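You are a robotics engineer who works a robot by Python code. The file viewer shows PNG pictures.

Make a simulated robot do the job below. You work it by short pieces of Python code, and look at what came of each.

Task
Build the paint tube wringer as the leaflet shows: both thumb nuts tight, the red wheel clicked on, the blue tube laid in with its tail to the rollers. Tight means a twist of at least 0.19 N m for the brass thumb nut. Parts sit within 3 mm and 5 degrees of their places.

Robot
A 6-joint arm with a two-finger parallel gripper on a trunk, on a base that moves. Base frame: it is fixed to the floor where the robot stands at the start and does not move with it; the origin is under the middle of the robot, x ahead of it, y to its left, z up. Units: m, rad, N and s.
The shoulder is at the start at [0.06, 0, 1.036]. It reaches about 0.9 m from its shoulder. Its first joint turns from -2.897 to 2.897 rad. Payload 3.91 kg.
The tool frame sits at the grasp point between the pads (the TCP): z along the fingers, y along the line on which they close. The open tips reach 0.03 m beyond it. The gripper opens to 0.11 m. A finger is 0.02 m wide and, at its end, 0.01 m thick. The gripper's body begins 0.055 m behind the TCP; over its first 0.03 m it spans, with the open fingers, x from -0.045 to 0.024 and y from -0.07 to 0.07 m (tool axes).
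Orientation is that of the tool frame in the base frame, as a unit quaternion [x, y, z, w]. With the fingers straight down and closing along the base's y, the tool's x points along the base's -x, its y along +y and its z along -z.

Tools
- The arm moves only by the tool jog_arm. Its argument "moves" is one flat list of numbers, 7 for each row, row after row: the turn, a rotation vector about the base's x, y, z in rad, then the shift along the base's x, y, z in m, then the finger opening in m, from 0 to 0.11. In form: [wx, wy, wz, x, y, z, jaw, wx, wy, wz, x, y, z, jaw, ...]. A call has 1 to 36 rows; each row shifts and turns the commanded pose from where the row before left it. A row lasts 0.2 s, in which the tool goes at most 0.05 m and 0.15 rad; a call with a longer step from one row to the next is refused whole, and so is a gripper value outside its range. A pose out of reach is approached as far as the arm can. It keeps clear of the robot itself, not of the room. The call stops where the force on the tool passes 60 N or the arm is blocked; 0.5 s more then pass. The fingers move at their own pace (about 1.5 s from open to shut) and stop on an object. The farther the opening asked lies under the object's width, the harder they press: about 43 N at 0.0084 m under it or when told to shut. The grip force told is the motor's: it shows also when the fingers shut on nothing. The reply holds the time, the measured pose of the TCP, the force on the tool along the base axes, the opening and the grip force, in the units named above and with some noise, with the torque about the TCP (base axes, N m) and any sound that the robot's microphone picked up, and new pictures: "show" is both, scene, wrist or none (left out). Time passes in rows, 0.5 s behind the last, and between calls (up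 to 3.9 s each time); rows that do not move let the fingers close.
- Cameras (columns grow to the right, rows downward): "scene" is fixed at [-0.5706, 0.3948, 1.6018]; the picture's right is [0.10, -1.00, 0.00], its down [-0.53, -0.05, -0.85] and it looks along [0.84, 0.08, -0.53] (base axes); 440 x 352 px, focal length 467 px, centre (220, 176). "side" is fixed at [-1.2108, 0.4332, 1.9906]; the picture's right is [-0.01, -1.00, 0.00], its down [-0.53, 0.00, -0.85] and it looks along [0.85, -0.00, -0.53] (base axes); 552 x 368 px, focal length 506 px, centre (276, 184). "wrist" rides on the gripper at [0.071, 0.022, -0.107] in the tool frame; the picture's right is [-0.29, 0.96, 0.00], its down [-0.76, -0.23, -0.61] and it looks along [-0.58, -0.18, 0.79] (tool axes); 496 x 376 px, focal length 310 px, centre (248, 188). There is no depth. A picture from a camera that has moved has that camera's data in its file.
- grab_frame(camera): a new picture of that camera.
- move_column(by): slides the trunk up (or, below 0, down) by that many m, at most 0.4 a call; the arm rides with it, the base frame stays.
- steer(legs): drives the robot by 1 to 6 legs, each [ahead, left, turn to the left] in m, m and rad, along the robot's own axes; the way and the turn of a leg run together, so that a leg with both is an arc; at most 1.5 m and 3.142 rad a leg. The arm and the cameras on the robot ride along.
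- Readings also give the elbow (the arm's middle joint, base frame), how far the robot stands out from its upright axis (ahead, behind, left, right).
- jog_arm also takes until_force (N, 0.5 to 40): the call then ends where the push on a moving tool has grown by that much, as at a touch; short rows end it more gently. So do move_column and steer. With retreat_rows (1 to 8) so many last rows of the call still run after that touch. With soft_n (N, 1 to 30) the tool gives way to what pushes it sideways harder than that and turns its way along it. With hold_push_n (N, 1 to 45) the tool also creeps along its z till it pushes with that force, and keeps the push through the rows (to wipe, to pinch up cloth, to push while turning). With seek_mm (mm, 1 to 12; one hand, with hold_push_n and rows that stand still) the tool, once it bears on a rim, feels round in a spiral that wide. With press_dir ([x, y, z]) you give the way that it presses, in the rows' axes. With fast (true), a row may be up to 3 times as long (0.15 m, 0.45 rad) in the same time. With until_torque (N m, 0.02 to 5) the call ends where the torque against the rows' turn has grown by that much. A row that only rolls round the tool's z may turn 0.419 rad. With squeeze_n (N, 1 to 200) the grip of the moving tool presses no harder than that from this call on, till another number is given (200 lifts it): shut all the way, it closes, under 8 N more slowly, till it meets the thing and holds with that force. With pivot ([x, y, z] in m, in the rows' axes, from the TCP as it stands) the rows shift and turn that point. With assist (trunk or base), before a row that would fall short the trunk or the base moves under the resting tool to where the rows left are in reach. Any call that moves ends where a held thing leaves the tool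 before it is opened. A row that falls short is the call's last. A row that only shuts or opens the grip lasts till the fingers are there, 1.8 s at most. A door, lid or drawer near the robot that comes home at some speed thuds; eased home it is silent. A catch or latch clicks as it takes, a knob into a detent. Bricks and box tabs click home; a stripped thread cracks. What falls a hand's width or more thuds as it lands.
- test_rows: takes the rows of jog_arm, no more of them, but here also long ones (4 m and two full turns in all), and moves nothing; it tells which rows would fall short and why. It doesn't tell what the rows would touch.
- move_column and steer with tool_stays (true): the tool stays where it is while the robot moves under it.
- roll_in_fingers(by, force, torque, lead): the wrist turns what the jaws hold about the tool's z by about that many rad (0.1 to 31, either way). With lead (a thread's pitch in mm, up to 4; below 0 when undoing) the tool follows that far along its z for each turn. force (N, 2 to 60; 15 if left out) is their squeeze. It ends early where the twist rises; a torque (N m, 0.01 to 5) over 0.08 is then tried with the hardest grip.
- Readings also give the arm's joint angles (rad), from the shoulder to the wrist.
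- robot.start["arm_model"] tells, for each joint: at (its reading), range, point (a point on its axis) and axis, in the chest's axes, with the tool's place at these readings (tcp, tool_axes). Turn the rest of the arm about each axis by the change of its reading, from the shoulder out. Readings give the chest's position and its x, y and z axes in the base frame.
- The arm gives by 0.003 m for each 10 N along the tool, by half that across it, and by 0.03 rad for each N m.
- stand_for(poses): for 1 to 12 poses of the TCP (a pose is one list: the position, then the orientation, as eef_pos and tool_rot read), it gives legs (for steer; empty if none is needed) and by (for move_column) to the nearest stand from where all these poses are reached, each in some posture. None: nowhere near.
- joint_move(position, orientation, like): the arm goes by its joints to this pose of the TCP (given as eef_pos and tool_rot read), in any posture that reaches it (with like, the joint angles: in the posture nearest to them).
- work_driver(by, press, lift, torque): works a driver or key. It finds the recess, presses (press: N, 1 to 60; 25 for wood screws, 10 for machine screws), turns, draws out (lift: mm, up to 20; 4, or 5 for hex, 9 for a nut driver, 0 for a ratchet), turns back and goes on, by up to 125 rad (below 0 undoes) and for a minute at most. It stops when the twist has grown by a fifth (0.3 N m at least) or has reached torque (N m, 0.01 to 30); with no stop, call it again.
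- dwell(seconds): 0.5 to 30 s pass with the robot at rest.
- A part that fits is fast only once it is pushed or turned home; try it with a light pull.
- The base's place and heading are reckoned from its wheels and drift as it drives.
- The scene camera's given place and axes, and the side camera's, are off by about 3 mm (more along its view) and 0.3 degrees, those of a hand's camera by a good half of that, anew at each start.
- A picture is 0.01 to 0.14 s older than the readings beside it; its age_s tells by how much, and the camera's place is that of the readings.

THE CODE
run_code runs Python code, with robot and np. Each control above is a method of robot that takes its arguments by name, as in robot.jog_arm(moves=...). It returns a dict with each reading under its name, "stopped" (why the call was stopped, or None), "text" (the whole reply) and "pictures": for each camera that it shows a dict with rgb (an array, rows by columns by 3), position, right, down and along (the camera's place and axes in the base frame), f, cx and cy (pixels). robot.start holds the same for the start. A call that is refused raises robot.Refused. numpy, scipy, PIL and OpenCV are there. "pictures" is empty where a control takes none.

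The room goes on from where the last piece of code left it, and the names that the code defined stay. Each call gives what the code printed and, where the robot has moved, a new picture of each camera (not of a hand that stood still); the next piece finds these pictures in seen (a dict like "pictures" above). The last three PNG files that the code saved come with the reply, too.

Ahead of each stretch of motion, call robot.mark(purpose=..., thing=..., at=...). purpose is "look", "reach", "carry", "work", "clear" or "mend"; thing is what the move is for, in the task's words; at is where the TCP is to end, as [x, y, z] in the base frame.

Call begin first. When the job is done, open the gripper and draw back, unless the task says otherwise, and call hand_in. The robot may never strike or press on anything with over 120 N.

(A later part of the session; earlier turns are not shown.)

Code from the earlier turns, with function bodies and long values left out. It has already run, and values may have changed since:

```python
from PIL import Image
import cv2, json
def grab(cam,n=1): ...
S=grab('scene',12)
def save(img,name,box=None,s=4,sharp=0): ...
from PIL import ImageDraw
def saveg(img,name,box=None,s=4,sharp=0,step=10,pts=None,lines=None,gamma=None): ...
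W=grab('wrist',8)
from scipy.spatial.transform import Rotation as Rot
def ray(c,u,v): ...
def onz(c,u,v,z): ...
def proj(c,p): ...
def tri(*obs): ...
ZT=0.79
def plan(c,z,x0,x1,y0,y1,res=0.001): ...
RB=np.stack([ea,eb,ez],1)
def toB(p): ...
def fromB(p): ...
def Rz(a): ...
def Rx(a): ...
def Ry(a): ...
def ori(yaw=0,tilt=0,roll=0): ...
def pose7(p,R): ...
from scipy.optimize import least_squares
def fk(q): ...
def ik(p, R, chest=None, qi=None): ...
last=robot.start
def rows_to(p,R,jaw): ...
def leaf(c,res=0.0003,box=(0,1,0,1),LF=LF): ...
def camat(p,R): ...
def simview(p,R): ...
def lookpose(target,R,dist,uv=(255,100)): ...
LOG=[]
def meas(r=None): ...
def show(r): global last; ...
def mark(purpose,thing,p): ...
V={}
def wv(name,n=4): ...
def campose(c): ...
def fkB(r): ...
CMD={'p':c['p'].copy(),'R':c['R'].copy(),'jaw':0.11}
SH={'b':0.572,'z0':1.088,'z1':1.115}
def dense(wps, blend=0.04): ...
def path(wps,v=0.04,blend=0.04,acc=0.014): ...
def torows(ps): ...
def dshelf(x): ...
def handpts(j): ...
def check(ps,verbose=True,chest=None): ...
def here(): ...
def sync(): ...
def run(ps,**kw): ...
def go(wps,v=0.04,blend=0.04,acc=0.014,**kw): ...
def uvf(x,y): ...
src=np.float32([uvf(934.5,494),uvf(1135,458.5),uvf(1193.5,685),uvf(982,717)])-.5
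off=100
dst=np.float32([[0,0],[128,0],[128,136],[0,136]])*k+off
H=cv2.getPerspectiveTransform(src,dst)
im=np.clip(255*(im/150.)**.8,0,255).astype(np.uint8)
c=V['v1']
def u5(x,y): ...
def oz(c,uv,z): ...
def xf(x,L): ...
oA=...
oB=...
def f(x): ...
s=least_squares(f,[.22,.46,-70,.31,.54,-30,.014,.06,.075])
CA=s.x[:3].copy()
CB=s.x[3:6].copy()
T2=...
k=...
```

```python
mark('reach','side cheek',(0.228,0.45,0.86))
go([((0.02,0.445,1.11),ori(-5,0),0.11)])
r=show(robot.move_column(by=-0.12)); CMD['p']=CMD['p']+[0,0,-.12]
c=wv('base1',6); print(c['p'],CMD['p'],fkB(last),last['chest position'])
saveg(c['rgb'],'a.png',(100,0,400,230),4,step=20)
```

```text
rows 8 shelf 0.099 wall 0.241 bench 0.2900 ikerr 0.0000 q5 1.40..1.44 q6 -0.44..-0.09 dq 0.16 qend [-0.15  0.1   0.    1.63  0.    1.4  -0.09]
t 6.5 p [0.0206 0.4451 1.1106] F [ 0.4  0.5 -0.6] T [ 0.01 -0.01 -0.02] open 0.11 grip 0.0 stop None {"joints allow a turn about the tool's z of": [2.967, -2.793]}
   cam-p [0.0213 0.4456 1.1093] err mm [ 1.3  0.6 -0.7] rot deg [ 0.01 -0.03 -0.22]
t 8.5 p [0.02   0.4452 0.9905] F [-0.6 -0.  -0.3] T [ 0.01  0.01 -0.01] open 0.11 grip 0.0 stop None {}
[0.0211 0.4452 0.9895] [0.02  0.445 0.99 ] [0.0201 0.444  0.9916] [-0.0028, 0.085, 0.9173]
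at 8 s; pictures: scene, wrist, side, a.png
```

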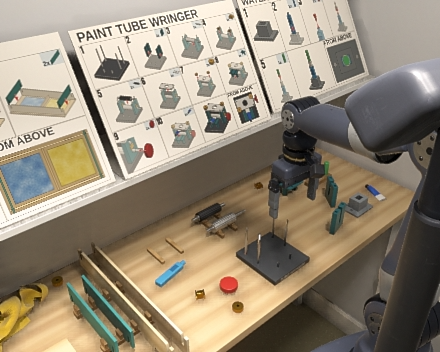

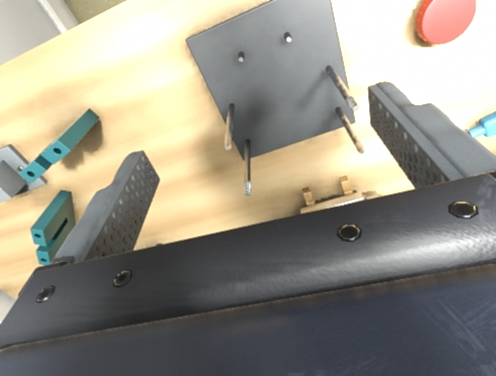

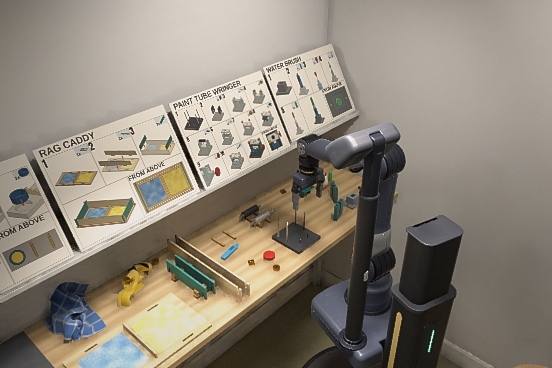

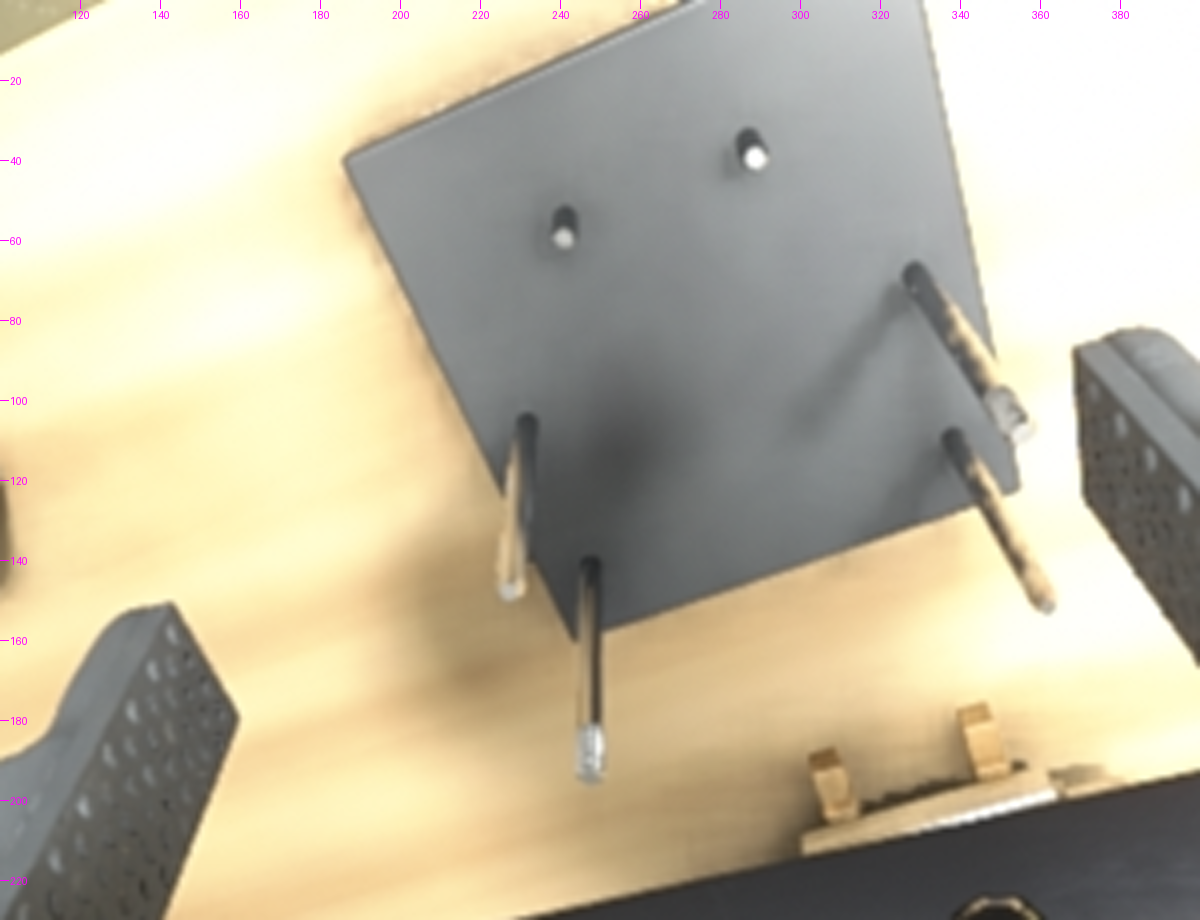

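```python
from scipy.ndimage import map_coordinates
CAL=np.zeros(6)   # correction of the wrist camera in tool axes: shift, rotvec
def cal(c,k=None):
    if 'R' not in c: return c
    k=CAL if k is None else k
    Rw=RB@c['R'];Q=Rot.from_rotvec(Rw@k[3:6]).as_matrix()
    d=dict(c);d['position']=c['position']+Rw@k[:3]
    for n in('right','down','along'): d[n]=Q@c[n]
    if len(k)>6: d['f']=c['f']*(1+k[6])
    return d
def pj(c,p,k=None): return proj(cal(c,k),fromB(p))
def oz(c,uv,z): return toB(onz(cal(c),uv[0],uv[1],z))
def rayB(c,uv):
    o,d=ray(cal(c),*uv);return toB(o),toB(d)
def triB(*obs):
    p,e=tri(*[(cal(c),uv[0],uv[1]) for c,uv in obs]);return toB(p),e
def snap(c,uv,n,rad=3,thr=6):
    # subpixel strongest colour edge along the normals
    ts=np.arange(-rad-.5,rad+.501,.1);im=c['rgb'].astype(np.float32);tn=np.stack([-n[:,1],n[:,0]],1)
    prof=0
    for o in(-.7,0,.7):
        q=uv[:,None]+n[:,None]*ts[None,:,None]+tn[:,None]*o-.5
        prof=prof+cv2.remap(im,q[...,0].astype(np.float32),q[...,1].astype(np.float32),cv2.INTER_CUBIC,borderMode=cv2.BORDER_REPLICATE)/3
    g=np.linalg.norm(prof[:,10:]-prof[:,:-10],axis=2);t=ts[5:-5]
    i=np.argmax(g*np.exp(-.5*(t/(rad*1.0))**2),1);gm=g[np.arange(len(i)),i]
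    w=np.maximum(g-.6*gm[:,None],0)*(np.abs(t[None]-t[i][:,None])<1.2);tt=(w*t).sum(1)/np.maximum(w.sum(1),1e-9)
    h,wd=im.shape[:2]
    ok=(gm>thr)&(np.abs(tt)<rad-.3)&(uv[:,0]>2)&(uv[:,0]<wd-2)&(uv[:,1]>2)&(uv[:,1]<h-2)
    return uv+n*tt[:,None],ok
def handmask(c):
    m=np.zeros(c['rgb'].shape[:2],np.uint8)
    if 'R' not in c: return m
    cv2.fillPoly(m,[np.array([(0,325),(35,265),(496,168),(496,376),(0,376)])],1)
    j=c['opening']
    for s in(-1,1):
        P=np.array([[x,s*(j/2+t),z] for x in(-.011,.011) for t,z in((0,.031),(.011,.031),(0,-.05),(.018,-.0),(.02,-.05))])
        cv2.fillConvexPoly(m,cv2.convexHull(np.round(pj(c,c['p']+P@c['R'].T)).astype(np.int32)),1)
    return cv2.dilate(m,np.ones((5,5),np.uint8))
def seg(a,b,n=None,trim=.0015):
    a=np.array(a,float);b=np.array(b,float);L=np.linalg.norm(b-a);n=n or 8
    t=np.linspace(trim/L,1-trim/L,n)[:,None];return np.hstack([a+(b-a)*t,np.tile((b-a)/L,(n,1))])
def circ(cn,r,n=12,e1=(1,0,0),e2=(0,1,0),a0=0,a1=360):
    t=np.radians(np.linspace(a0,a1,n,endpoint=(a1-a0<360)))[:,None];e1=np.array(e1);e2=np.array(e2)
    return np.hstack([np.array(cn)+r*(np.cos(t)*e1+np.sin(t)*e2),-np.sin(t)*e1+np.cos(t)*e2])
def cylsil(a,b,r,eye,n=8):
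    a=np.array(a,float);b=np.array(b,float);d=(b-a)/np.linalg.norm(b-a);v=eye-a;v=v-d*(v@d);Dv=np.linalg.norm(v);v/=Dv;s=np.cross(d,v)
    k=r/Dv;return np.vstack([seg(a+o,b+o,n) for o in(r*(k*v+s*np.sqrt(1-k*k)),r*(k*v-s*np.sqrt(1-k*k)))])
def place(E,p,R): return np.hstack([E[:,:3]@R.T+p,E[:,3:]@R.T])
def eye(c): return toB(cal(c)['position'])
def efit(model,x0,sig,rads=(4,2.5,1.8),thr=6,quiet=False):
    # model(x) -> list of (view, edge samples in bench axes[, cal]); sig: prior sigma for each parameter
    x0=np.array(x0,float);sig=np.array(sig,float);x=x0.copy()
    for rad in rads:
        M=[]
        for it in model(x):
            c,E=it[:2];k=it[2] if len(it)>2 else None
            uv=pj(c,E[:,:3],k);t=pj(c,E[:,:3]+E[:,3:]*1e-4,k)-uv;t/=np.linalg.norm(t,axis=1)[:,None];n=np.stack([-t[:,1],t[:,0]],1)
            q,ok=snap(c,uv,n,rad,thr);m=c.get('mask');m=handmask(c) if m is None else m
            ok&=m[np.clip(uv[:,1].astype(int),0,m.shape[0]-1),np.clip(uv[:,0].astype(int),0,m.shape[1]-1)]==0
            M.append((q,n,ok))
        def f(y):
            xx=x0+y*sig
            return np.concatenate([((pj(it[0],it[1][:,:3],it[2] if len(it)>2 else None)-q)*n).sum(1)[ok] for it,(q,n,ok) in zip(model(xx),M)]+[y*.3])
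        s=least_squares(f,(x-x0)/sig,loss='soft_l1',f_scale=.35,diff_step=None);x=x0+s.x*sig
    res=s.fun[:-len(x)];sd=np.sqrt(np.diag(np.linalg.pinv(s.jac.T@s.jac)))*.3*sig
    if not quiet: print('n',len(res),'med res %.2f'%np.median(np.abs(res)),'\n x',x,'\n sd',sd)
    efit.M=M
    return x
def overlay(c,E,name,s=6,pad=15,M=None,gamma=None,box=None):
    uv=pj(c,E[:,:3])
    if box is None:
        lo=np.maximum(uv.min(0)-pad,0).astype(int);hi=np.minimum(uv.max(0)+pad,c['rgb'].shape[1::-1]).astype(int);box=(*lo,*hi)
    s=min(s,max(2,1300//max(box[2]-box[0],box[3]-box[1])))
    saveg(c['rgb'],name,box,s,gamma=gamma,step=10 if s>4 else 20)
    I=Image.open(name);d=ImageDraw.Draw(I)
    for u,v in (uv-box[:2])*s: d.ellipse([u-1.5,v-1.5,u+1.5,v+1.5],fill=(255,0,0))
    I.save(name)
RODS={'FL':(-1,-1),'BL':(-1,1),'FR':(1,-1),'BR':(1,1)}
def baseE(x,c,g,skip=()):
    # x: a,b,yaw,ztop (origin between the rods); g: rod half spans, pin half span, pin y, half width, back, front, pin height
    R=Rz(x[2]);p=np.array([x[0],x[1],x[3]]);e=(eye(c)-p)@R;ra,rb,pa,py,hw,bk,fr,ph=g
    E=[seg((-hw,bk,0),(hw,bk,0),14),seg((-hw,fr,0),(hw,fr,0),14),seg((-hw,fr,0),(-hw,bk,0),14),seg((hw,fr,0),(hw,bk,0),14)]
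    for n,(i,j) in RODS.items():
        if n not in skip: E.append(cylsil((i*ra,j*rb,0),(i*ra,j*rb,.03),.0026,e,5))
    for i in(-1,1): E.append(circ((i*pa,py,ph),.0021,10))
    return place(np.vstack(E),p,R)
c=V['base1']
g0=[.05,.022,.022,-.063,.064,.044,-.092,.016]
def u4(x,y): return (100+x/4,y/4)
for n,uv,z in (('FR',(527,423),.802),('BR',(590,565),.802),('FL',(914,273),.802),('BL',(953,437),.802),('pinR',(565,217),.802),('pinL',(748,141),.802),('pinRt',(563.5,237),.818),('pinLt',(756,157),.818),('cFR',(343,160),.802),('cBL',(1021,489),.802),('FRt',(509,591),.888),('BLt',(1047,605),.888),('FLt',(1019,430),.897),('BRt',(590,773),.897)):
    print(n,oz(c,u4(*uv),z))
saveg(c['rgb'],'a.png',(210,90,280,200),11);saveg(c['rgb'],'b.png',(310,55,375,160),11)
```

```text
FR [0.0538 0.4841 0.802 ]
BR [0.0542 0.527  0.802 ]
FL [-0.0438  0.4843  0.802 ]
BL [-0.0438  0.5274  0.802 ]
pinR [0.0263 0.4428 0.802 ]
pinL [-0.0167  0.4433  0.802 ]
pinRt [0.0263 0.4428 0.818 ]
pinLt [-0.0168  0.4431  0.818 ]
cFR [0.0668 0.4137 0.802 ]
cBL [-0.0571  0.548   0.802 ]
FRt [0.0529 0.4824 0.888 ]
BLt [-0.0429  0.5243  0.888 ]
FLt [-0.0426  0.4816  0.897 ]
BRt [0.0525 0.5232 0.897 ]
at 8 s; pictures: a.png, b.png
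```

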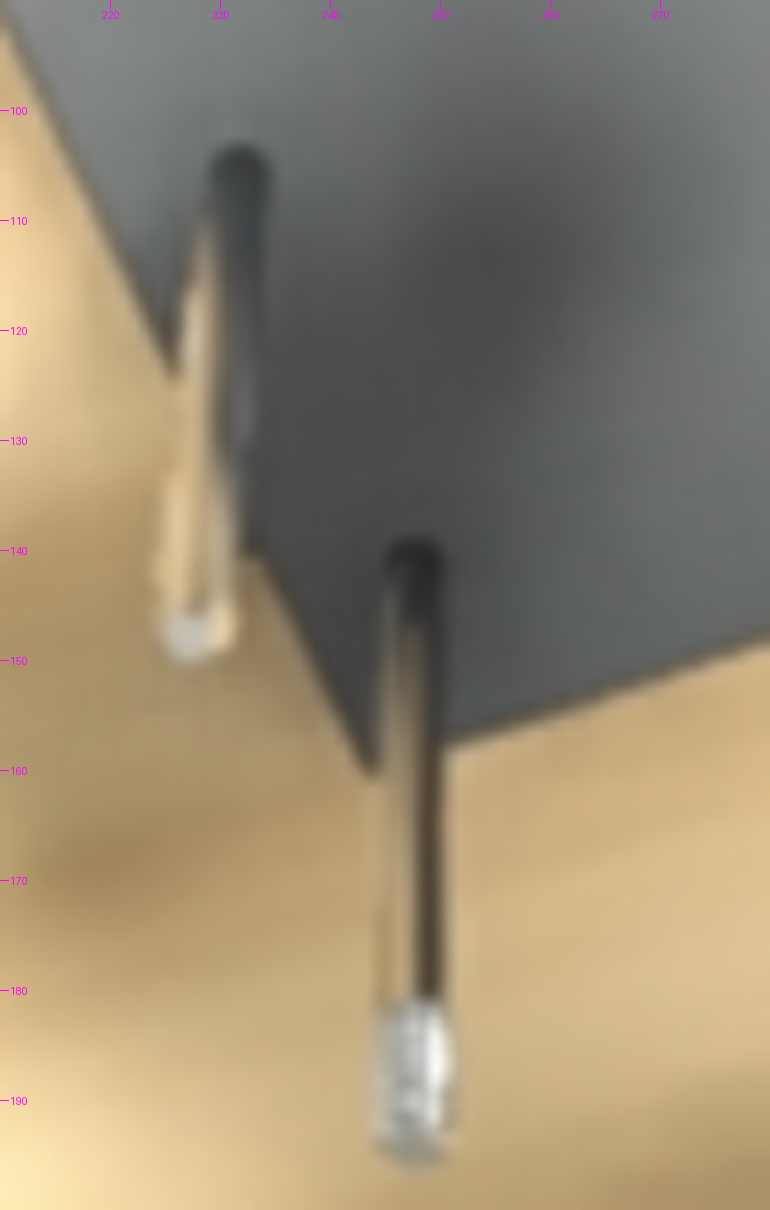

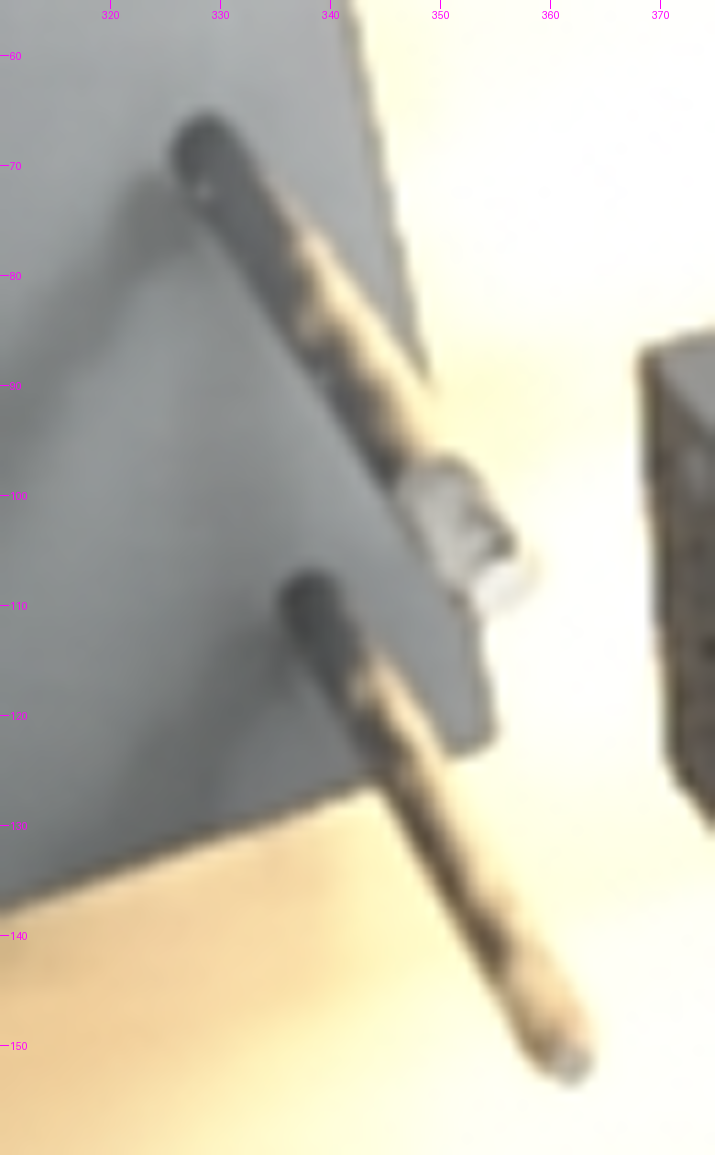

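```python
Rg=ori(CA[2],20);pg=xf(CA,[0,-.005,.848])
mark('reach','side cheek',pg)
go([((0.13,0.44,0.975),ori(-45,12),0.07),(pg-Rg[:,2]*.06,Rg,0.045)],blend=.08)
c=wv('preA',6)
saveg(c['rgb'],'a.png',(100,0,400,230),4,step=20)
```

```text
rows 13 shelf 0.079 wall 0.290 bench 0.0828 ikerr 0.0000 q5 0.88..1.38 q6 -0.07..1.00 dq 0.27 qend [ 0.18  0.28 -0.    1.76 -0.33  0.88  1.  ]
t 11.5 p [0.2037 0.4424 0.9047] F [-0.4 -0.5 -0.1] T [ 0.03 -0.    0.  ] open 0.0467 grip 0.3 stop None {"joints allow a turn about the tool's z of": [1.92, -4.014]}
   cam-p [0.2033 0.4422 0.9038] err mm [-0.3 -2.1 -0.5] rot deg [-0.04  0.16  0.1 ]
at 12 s; pictures: scene, wrist, side, a.png
```

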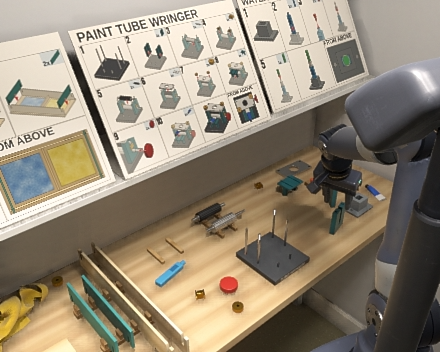

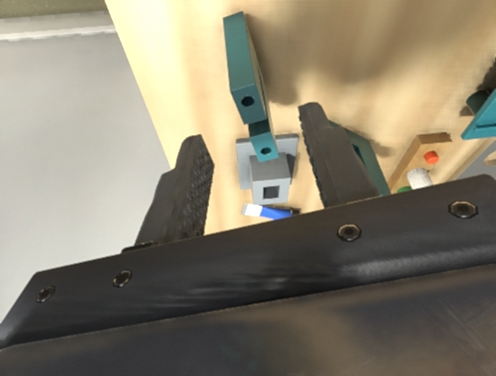

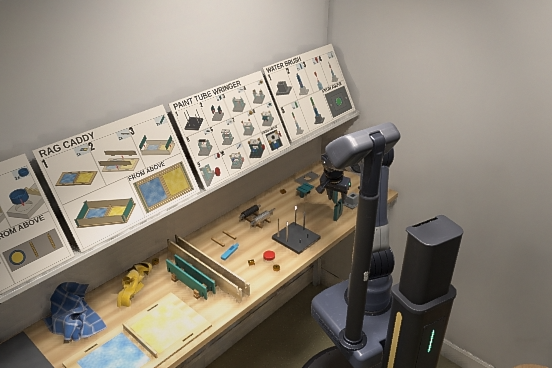

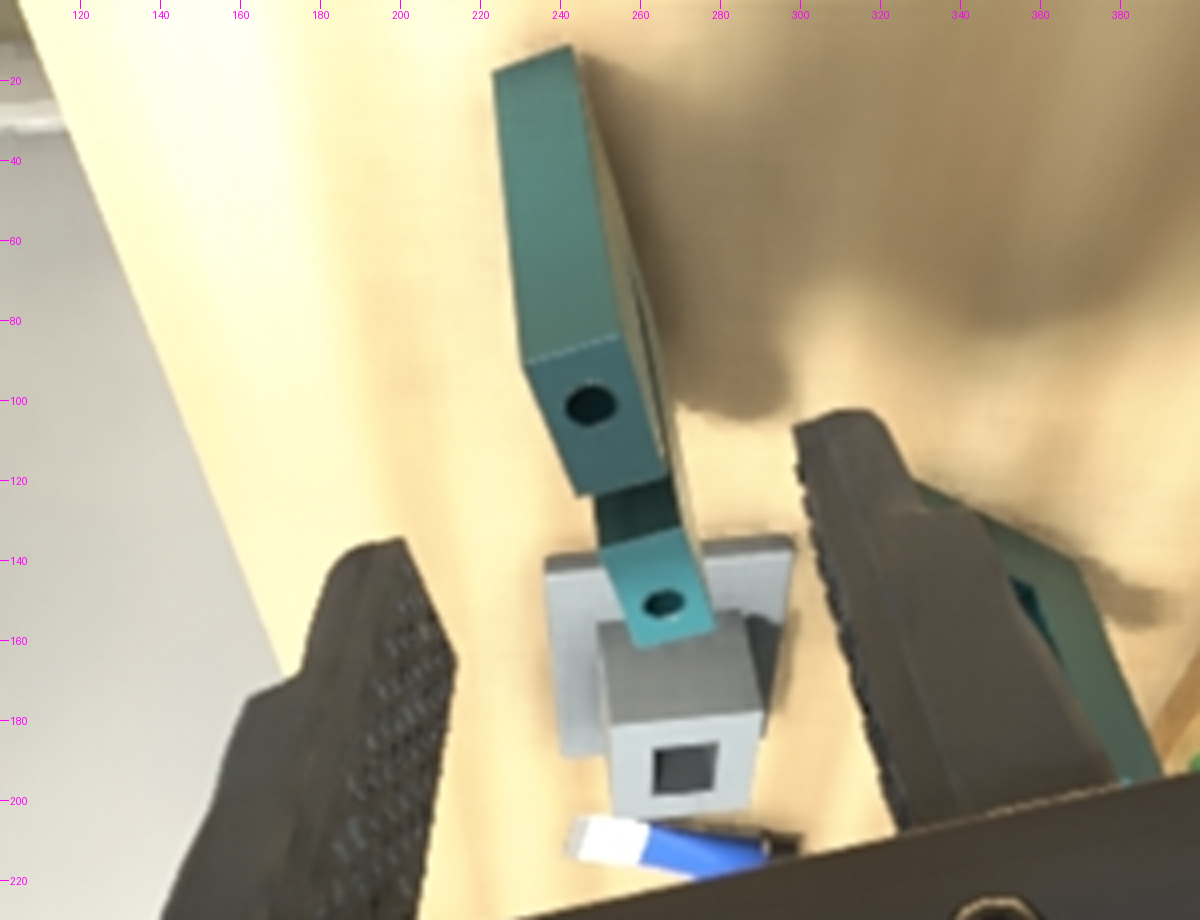

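```python
def cheekL(g,e,holes=True):
    t,w,h,sl,hs,hr=g;t/=2;w/=2;sl/=2;E=[]
    for j in(-1,1):
        E+=[seg((-t,j*w,h),(t,j*w,h),4),seg((-t,j*sl,h),(t,j*sl,h),4)]+[seg((i*t,j*sl,h),(i*t,j*w,h),6) for i in(-1,1)]
        if holes:E.append(circ((0,j*hs,h),hr,10))
    for i in(-1,1):
        for j in(-1,1):
            if (i*e[0]>t+.004)!=(j*e[1]>w) or (i*e[0]>t+.01 and j*e[1]>w): E.append(seg((i*t,j*w,0),(i*t,j*w,h),10))
        if i*e[0]>t+.03:E.append(seg((i*t,-w,0),(i*t,w,0),8))
        if i*e[1]>w+.01:E.append(seg((-t,i*w,0),(t,i*w,0),6))
    return np.vstack(E)
def cheekE(p,R,g,c): return place(cheekL(g,(eye(c)-p)@R),p,R)
W['p'],W['R']=campose(W);W['opening']=.11
def m(x):
    out=[]
    for xx,vs in((x[0:3],('v1','base1','preA')),(x[3:6],('v1','base1'))):
        for v in vs: out.append((V[v],cheekE(np.array([xx[0],xx[1],x[6]]),Rz(xx[2]),x[7:13],V[v]),x[13:20]))
    return out
x0=np.r_[CA,CB,ZT,.0127,.0627,.0672,.011,.022,.0032,np.zeros(7)]
sg=np.r_[[.005,.005,3]*2,.005,[.004]*6]
x=efit(m,x0,np.r_[sg,[1e-6]*7],rads=(5,3,2))
x1=efit(m,x,np.r_[sg,[.002]*3,[.003]*3,1e-6],rads=(3,2,1.8))
x2=efit(m,x,np.r_[sg,[.002]*3,[.003]*3,.02],rads=(3,2,1.8))
for it,n in zip(m(x)[:3],'abc'): overlay(it[0],it[1],n+'.png',7)
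```

```text
Traceback (most recent call last):
  File "code22", line 22, in <module>
    x=efit(m,x0,np.r_[sg,[1e-6]*7],rads=(5,3,2))
  File "code20", line 65, in efit
    s=least_squares(f,(x-x0)/sig,loss='soft_l1',f_scale=.35,diff_step=None);x=x0+s.x*sig
  File "code20", line 64, in f
    return np.concatenate([((pj(it[0],it[1][:,:3],it[2] if len(it)>2 else None)-q)*n).sum(1)[ok] for it,(q,n,ok) in zip(model(xx),M)]+[y*.3])
                             ~~~~~~~~~~~~~~~~~~~~~~~~~~~~~~~~~~~~~~~~~~~~~~~~~~^~
ValueError: operands could not be broadcast together with shapes (96,2) (86,2)
at 12 s; pictures: none, as the robot has not moved
```

```python
def cheekE(p,R,g,c,p0=None,R0_=None):
    p0=p if p0 is None else p0;R0_=R if R0_ is None else R0_
    return place(cheekL(g,(eye(c)-p0)@R0_),p,R)
def m(x):
    out=[]
    for xx,x00,vs in((x[0:3],CA,('v1','base1','preA')),(x[3:6],CB,('v1','base1'))):
        for v in vs: out.append((V[v],cheekE(np.array([xx[0],xx[1],x[6]]),Rz(xx[2]),x[7:13],V[v],np.r_[x00[:2],ZT],Rz(x00[2])),x[13:20]))
    return out
x=efit(m,x0,np.r_[sg,[1e-6]*7],rads=(5,3,2))
x1=efit(m,x,np.r_[sg,[.002]*3,[.003]*3,1e-6],rads=(3,2,1.8))
x2=efit(m,x,np.r_[sg,[.002]*3,[.003]*3,.02],rads=(3,2,1.8))
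for it,n in zip(m(x)[:3],'abc'): overlay(it[0],it[1],n+'.png',7)
```

```text
n 433 med res 0.42 
 x [  0.2315   0.4522 -76.7326   0.3231   0.5431 -35.6567   0.7795   0.0134   0.0625   0.0711   0.0108   0.0218   0.003   -0.      -0.      -0.       0.
  -0.      -0.       0.    ] 
 sd [0.0001 0.0001 0.0805 0.0002 0.0001 0.1388 0.0003 0.0001 0.0003 0.0002 0.0003 0.0001 0.0001 0.     0.     0.     0.     0.     0.     0.    ]
n 430 med res 0.14 
 x [  0.233    0.4508 -76.5064   0.3262   0.5419 -36.1979   0.7817   0.0136   0.0635   0.0708   0.0108   0.0219   0.0031  -0.0012  -0.0014  -0.0012   0.002
   0.0002   0.0071   0.    ] 
 sd [0.0005 0.0006 0.0988 0.0006 0.0007 0.1427 0.0018 0.     0.0002 0.0002 0.0001 0.0001 0.     0.0005 0.0006 0.002  0.0009 0.0011 0.0014 0.    ]
n 428 med res 0.13 
 x [  0.2327   0.451  -76.4836   0.3259   0.5421 -36.1249   0.7827   0.0136   0.0635   0.0708   0.0107   0.0219   0.0031  -0.0016  -0.0014  -0.0016   0.0016
  -0.0001   0.0065  -0.0029] 
 sd [0.0006 0.0006 0.1033 0.0007 0.0008 0.1495 0.0022 0.     0.0002 0.0002 0.0001 0.0001 0.     0.0006 0.0007 0.0022 0.001  0.0011 0.0015 0.0022]
at 12 s; pictures: a.png, b.png, c.png
```

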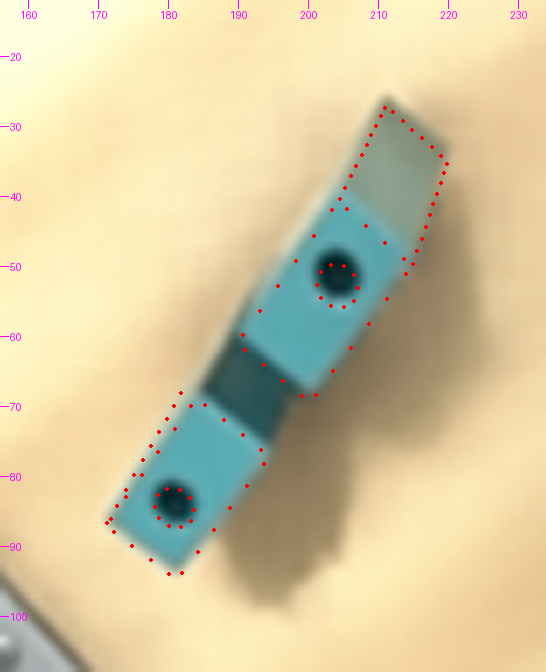

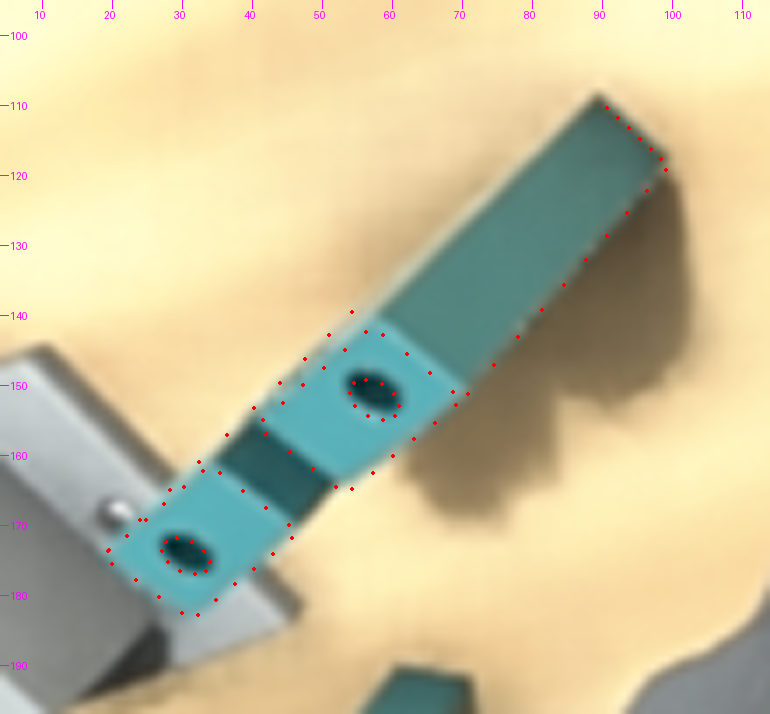

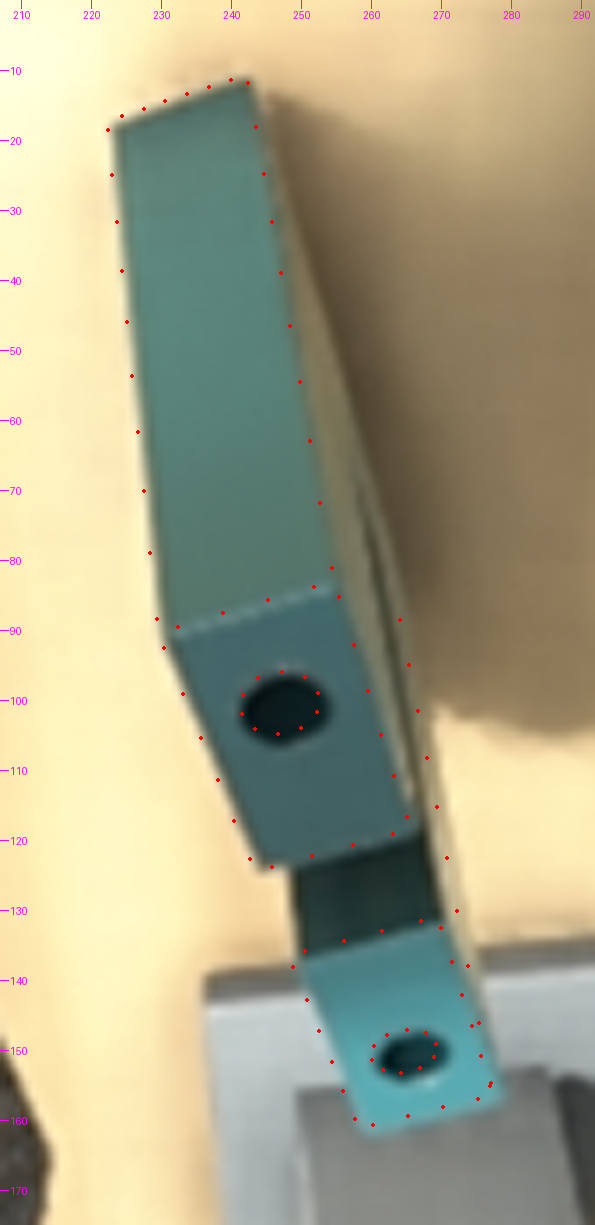

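```python
def ptool(P,k=None):
    c=V['preA'];return pj(c,c['p']+np.asarray(P)@c['R'].T,k)
fo=[((1,-.055),(142.8,150.3)),((-1,-.055),(160,179.3)),((1,.055),(368,86.8)),((-1,.055),(370.6,124)),((1,-.0227),(200.6,134.3)),((-1,-.0227),(214,165)),((1,.0227),(298,106.8))]
for k in (np.zeros(6),x1[13:19]):
    s=least_squares(lambda y:np.concatenate([ptool([y[0]+i*y[3],y[1]+j,y[2]],k)-uv for (i,j),uv in fo]),[0,0,.03,.01]);print(s.x*1000,s.fun.round(1))
def m(x):
    out=[]
    for xx,x00,vs in((x[0:3],CA,('v1','base1','preA')),(x[3:6],CB,('v1','base1'))):
        for v in vs:
            i=('v1','base1','preA').index(v)
            out.append((V[v],cheekE(np.array([xx[0],xx[1],x[6]]),Rz(xx[2]),x[7:13],V[v],np.r_[x00[:2],ZT],Rz(x00[2])),x[13:19]+x[19+6*i:25+6*i]))
    return out
x3=efit(m,np.r_[x1[:13],np.zeros(24)],np.r_[sg,[.002]*3,[.003]*3,([.0005]*3+[.001]*3)*3],rads=(4,3,2,1.8))
for r in LOG: print(toB(r['eef_pos']),fkB(r),r['robot x, y, heading'],r['chest position'])
```

```text
[ 1.6166  3.6375 26.7029  9.229 ] [-0.9  0.2 -1.1 -0.   0.5  0.1  0.4  0.2  1.7 -0.7  1.8 -0.5 -2.5  0.6]
[ 0.6419  1.4585 25.4361  9.1994] [-0.7  0.9 -0.8  0.4  0.3 -0.5  0.5 -0.5  1.6 -0.4  1.9 -0.3 -2.8  0.5]
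n 428 med res 0.13 
 x [  0.2329   0.4508 -76.2088   0.3255   0.5422 -35.9867   0.7815   0.0136   0.0635   0.0706   0.0107   0.0219   0.0032  -0.0006  -0.0018  -0.0006   0.0017
   0.0005   0.002   -0.0005   0.       0.0001   0.       0.0004   0.0008   0.0002   0.      -0.0002   0.0005   0.0009   0.0003   0.0001  -0.0001  -0.
  -0.0003  -0.0023  -0.0011] 
 sd [0.0009 0.0009 0.181  0.0011 0.0012 0.2263 0.0021 0.0001 0.0003 0.0003 0.0001 0.0001 0.     0.0008 0.0009 0.0019 0.0013 0.0014 0.0029 0.0005 0.0004 0.0005
 0.0009 0.001  0.001  0.0005 0.0005 0.0004 0.001  0.0011 0.0009 0.0005 0.0005 0.0004 0.001  0.002  0.0012]
[0.1681 0.467  1.0826] [0.169  0.4659 1.0831] [0.0011, 0.0858, 0.489] [-0.0021, 0.0845, 1.0355]
[-0.0118  0.5326  1.3129] [-0.0113  0.532   1.3131] [0.0011, 0.0858, 0.489] [-0.0025, 0.0847, 1.0355]
[0.0206 0.4451 1.1106] [0.0209 0.4439 1.1098] [0.0011, 0.0858, 0.489] [-0.0026, 0.0847, 1.0355]
[0.02   0.4452 0.9905] [0.0201 0.444  0.9916] [0.0011, 0.0858, 0.489] [-0.0028, 0.085, 0.9173]
[0.2037 0.4424 0.9047] [0.2035 0.4419 0.9054] [0.0011, 0.0858, 0.489] [-0.0026, 0.0849, 0.9173]
at 12 s; pictures: none, as the robot has not moved
```

```python
def tile(items,name):
    ims=[]
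    for c,box,s,g in items:
        saveg(c['rgb'],'t.tmp.bmp',box,s,gamma=g,step=5 if s>9 else 10);ims.append(np.array(Image.open('t.tmp.bmp')))
    h=max(i.shape[0] for i in ims)
    Image.fromarray(np.hstack([np.pad(i,((0,h-i.shape[0]),(0,0),(0,0))) for i in ims])).save(name)
tile([(V['base1'],(115,140,175,210),11,.8),(V['base1'],(355,70,415,140),11,.8)],'a.png')
tile([(V['preA'],(165,120,225,190),11,.7),(V['preA'],(285,90,345,160),11,.7)],'b.png')
```

```text
at 12 s; pictures: a.png, b.png
```

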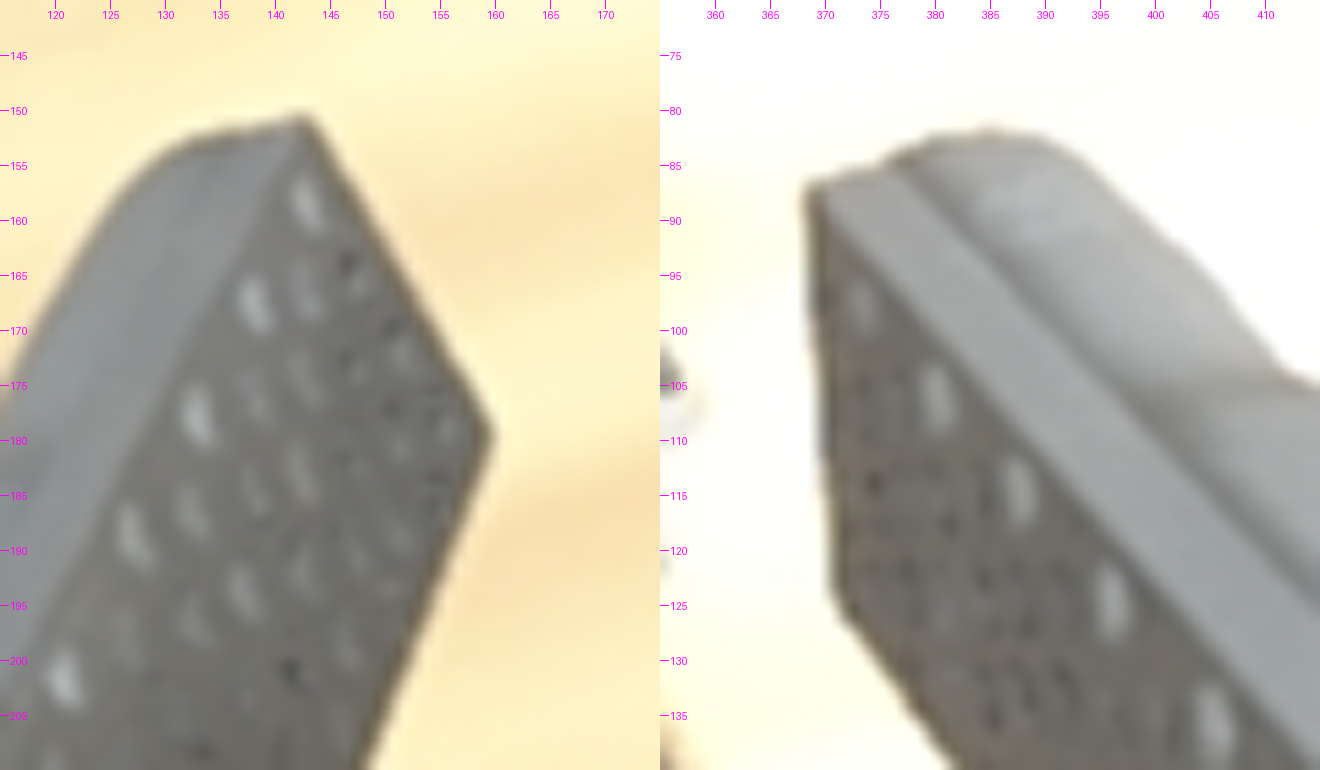

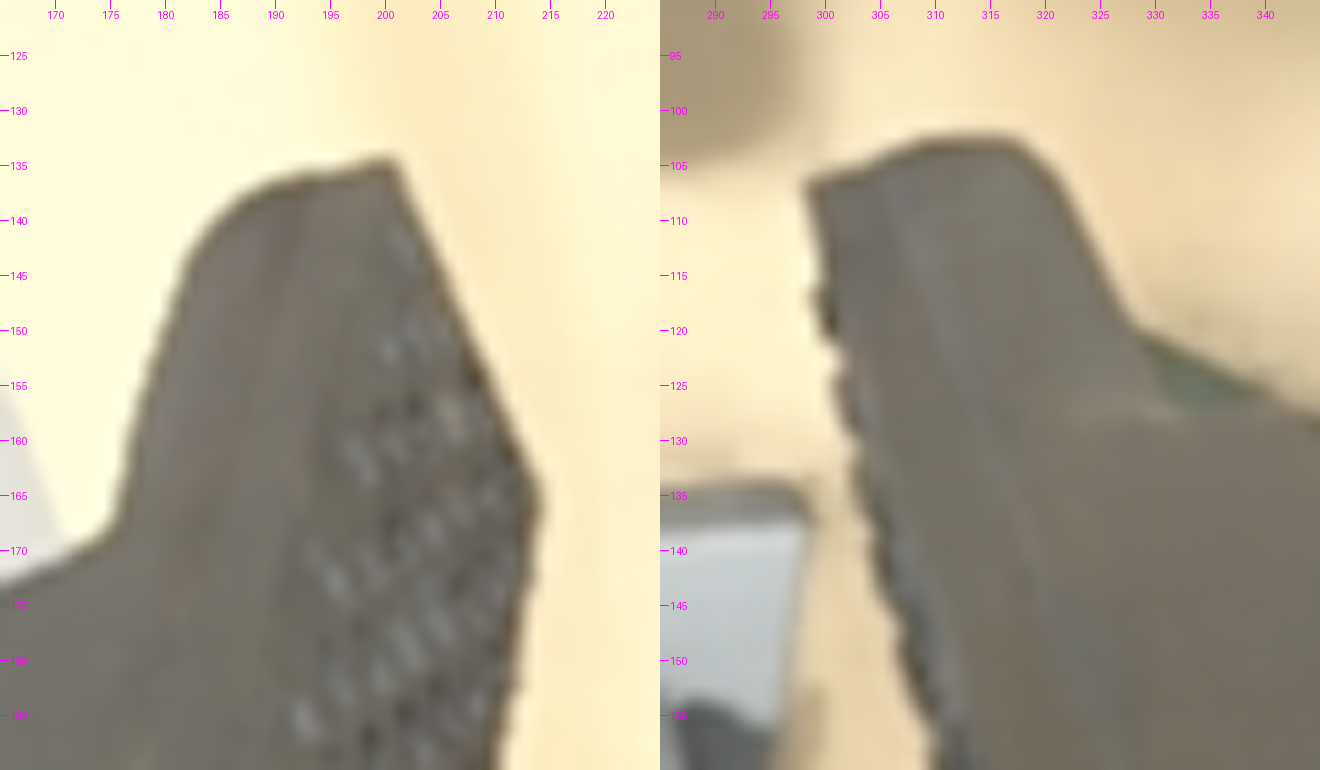

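```python
def efit(model,x0,sig,rads=(4,2.5,1.8),thr=6,quiet=False,extra=None,xs=None):
    x0=np.array(x0,float);sig=np.array(sig,float);x=x0.copy() if xs is None else np.array(xs,float)
    for rad in rads:
        M=[]
        for it in model(x):
            c,E=it[:2];k=it[2] if len(it)>2 else None
            uv=pj(c,E[:,:3],k);t=pj(c,E[:,:3]+E[:,3:]*1e-4,k)-uv;t/=np.linalg.norm(t,axis=1)[:,None];n=np.stack([-t[:,1],t[:,0]],1)
            q,ok=snap(c,uv,n,rad,thr);m=c.get('mask');m=handmask(c) if m is None else m
            ok&=m[np.clip(uv[:,1].astype(int),0,m.shape[0]-1),np.clip(uv[:,0].astype(int),0,m.shape[1]-1)]==0
            M.append((q,n,ok))
        def f(y):
            xx=x0+y*sig
            return np.concatenate([((pj(it[0],it[1][:,:3],it[2] if len(it)>2 else None)-q)*n).sum(1)[ok] for it,(q,n,ok) in zip(model(xx),M)]+([extra(xx)] if extra else [])+[y*.3])
        s=least_squares(f,(x-x0)/sig,loss='soft_l1',f_scale=.35);x=x0+s.x*sig
    res=s.fun[:-len(x)];sd=np.sqrt(np.diag(np.linalg.pinv(s.jac.T@s.jac)))*.3*sig
    if not quiet: print('n',len(res),'med res %.2f'%np.median(np.abs(res)),'\n x',x,'\n sd',sd)
    efit.M=M
    return x
fo=[((1,-1,0),(142.8,150.0)),((-1,-1,0),(160,179.3)),((1,1,0),(367.9,86.8)),((-1,1,0),(370.4,125)),((1,-1,1),(200.8,134.0)),((-1,-1,1),(214.3,165)),((1,1,1),(297.8,106.4))]
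def fing(k,y): # y: tip z, half width, gap bias, opening 2
    return np.concatenate([ptool([i*y[1],j*((.11,y[3])[n]/2+y[2]),y[0]],k)-uv for (i,j,n),uv in fo])*2
x4=efit(m,np.r_[x3[:13],np.zeros(24),.03,.0095,0,.0467],np.r_[sg,[.002]*3,[.003]*3,([.0003]*3+[.001]*3)*3,.001,.001,.002,.001],rads=(2.5,1.8),extra=lambda x:fing(x[13:19],x[-4:]),xs=np.r_[x3,.03,.0095,0,.0467])
print(fing(x4[13:19],x4[-4:])/2)
```

```text
n 441 med res 0.13 
 x [  0.2336   0.45   -76.1276   0.3259   0.5413 -35.8949   0.7806   0.0136   0.0634   0.0705   0.0107   0.0219   0.0031  -0.0003  -0.0031   0.0007   0.0016
   0.0008   0.0006  -0.0003   0.0001   0.0001  -0.0003   0.0003   0.0008   0.0005   0.      -0.0001   0.0005   0.0014   0.0007  -0.0001   0.      -0.
  -0.0005  -0.0038  -0.0012   0.0302   0.0096   0.0007   0.0469] 
 sd [0.0005 0.0003 0.0929 0.0008 0.0005 0.1616 0.0012 0.0001 0.0002 0.0003 0.0001 0.0001 0.     0.0004 0.0002 0.0009 0.0011 0.0014 0.0009 0.0003 0.0003 0.0003
 0.0008 0.0009 0.001  0.0004 0.0003 0.0003 0.0009 0.0013 0.0009 0.0003 0.0003 0.0003 0.001  0.002  0.0013 0.0009 0.0001 0.0003 0.0004]
[ 0.0258  0.0195  0.0038 -0.0091 -0.0554  0.0474  0.0597 -0.2506 -0.2044 -0.1989  0.116   0.1895 -0.009   0.1144]
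at 12 s; pictures: none, as the robot has not moved
```

```python
CAL=x4[13:19].copy();ZT=0.7806;CA=x4[:3].copy();CB=x4[3:6].copy();GC=np.array([.0138,.0637,.071,.0108,.022,.0032])
Rg=ori(CA[2],20);pg=xf(CA,[0,-.005,.841])
sync()   # rows are steps, so aim from where the hand really is
go([(pg,Rg,0.032)],v=.03,acc=.01)
c=wv('atA',4)
x=efit(lambda x:[(c,cheekE(x[:3],Rz(x[3]),GC,c,np.r_[CA[:2],ZT],Rz(CA[2])))],[CA[0],CA[1],ZT,CA[2]],[.003,.003,.001,2])
overlay(c,cheekE(x[:3],Rz(x[3]),GC,c),'a.png',5)
print((x[:3]-c['p'])@c['R'])
```

```text
rows 5 shelf 0.109 wall 0.286 bench 0.0288 ikerr 0.0000 q5 0.70..0.86 q6 0.99..1.02 dq 0.10 qend [ 0.23  0.43  0.    1.79 -0.38  0.7   1.02]
t 13.0 p [0.2295 0.4506 0.8418] F [-0.5 -0.5  0. ] T [ 0.02  0.01 -0.03] open 0.0329 grip 0.0 stop None {"joints allow a turn about the tool's z of": [1.92, -4.014]}
   cam-p [0.2287 0.4515 0.8395] err mm [-0.   2.7 -1.5] rot deg [ 0.17 -0.23  0.07]
n 57 med res 0.27 
 x [  0.2349   0.4503   0.7781 -79.1001] 
 sd [0.0001 0.     0.0001 0.0694]
[ 0.0158 -0.0028  0.0595]
at 13 s; pictures: scene, wrist, side, a.png
```

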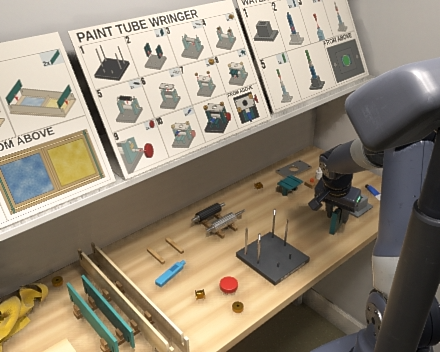

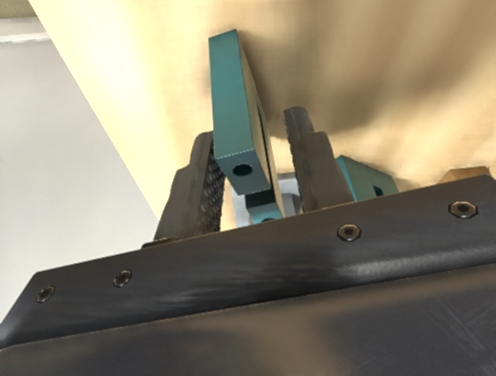

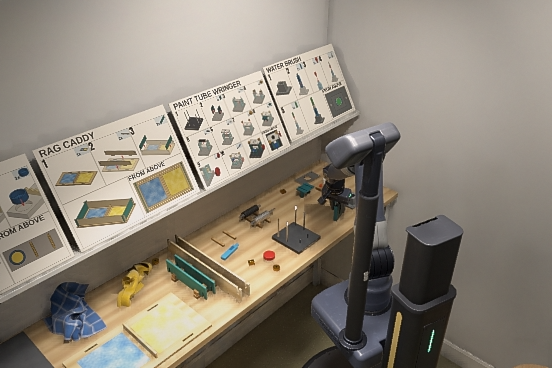

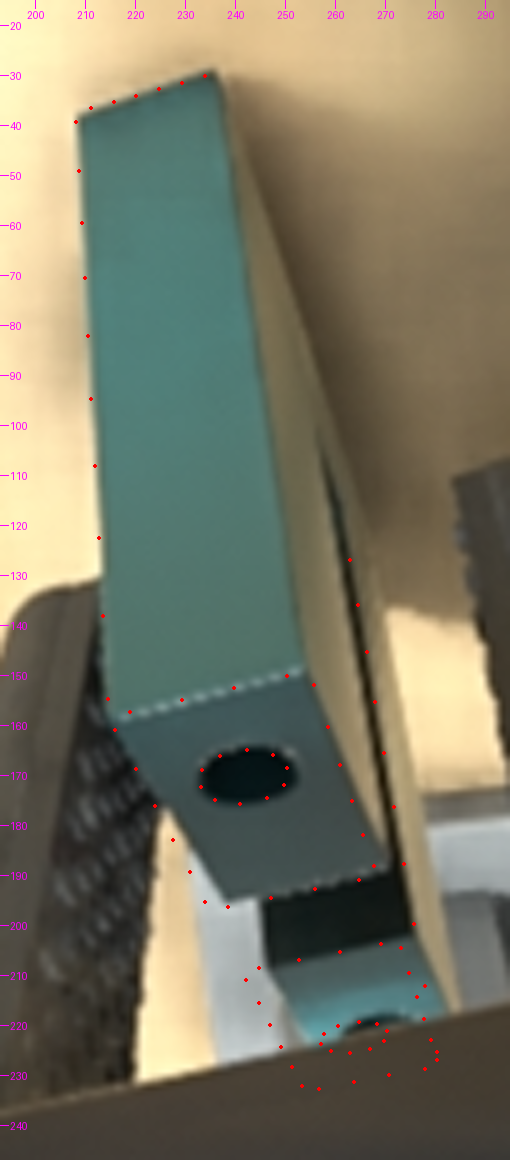

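```python
def shift(c1,c2,box):
    x0,y0,x1,y1=box;g=[cv2.cvtColor(c['rgb'],cv2.COLOR_RGB2GRAY).astype(np.float32)[y0:y1,x0:x1] for c in(c1,c2)]
    w=np.eye(2,3,dtype=np.float32);cv2.findTransformECC(g[0],g[1],w,cv2.MOTION_TRANSLATION,(3,100,1e-6));return w[:,2]
c0=V['atA']
print(here()[0])
for i in range(2):
    r=show(robot.dwell(seconds=.5));c=wv('atA%d'%i,2)
    print(c['p'],np.degrees(Rot.from_matrix(c['R']@c0['R'].T).as_rotvec()),shift(c0,c,(195,15,260,100)),fkB(r),r['joint angles'])
```

```text
[0.2287 0.4515 0.8395]
t 13.5 p [0.2295 0.4511 0.8413] F [0.1 0.4 0.6] T [-0.01  0.03 -0.01] open 0.0329 grip 0.1 stop None {'mean force': [-0.13, 0.3, -0.54]}
[0.2288 0.452  0.839 ] [ 0.0077  0.0016 -0.0029] [-1.0342  0.6782] [0.2283 0.4499 0.842 ] [0.23, 0.428, 0.0, 1.791, -0.379, 0.696, 1.028]
t 14.0 p [0.2295 0.4511 0.8414] F [ 0.1  0.2 -0.8] T [-0.02  0.01 -0.06] open 0.0329 grip 0.1 stop None {'mean force': [-0.45, 0.14, -0.02]}
[0.2288 0.452  0.839 ] [ 0.0098  0.0029 -0.0088] [-1.04    0.6426] [0.2281 0.4499 0.8419] [0.23, 0.428, 0.0, 1.791, -0.377, 0.696, 1.028]
at 14 s; pictures: scene, wrist, side
```

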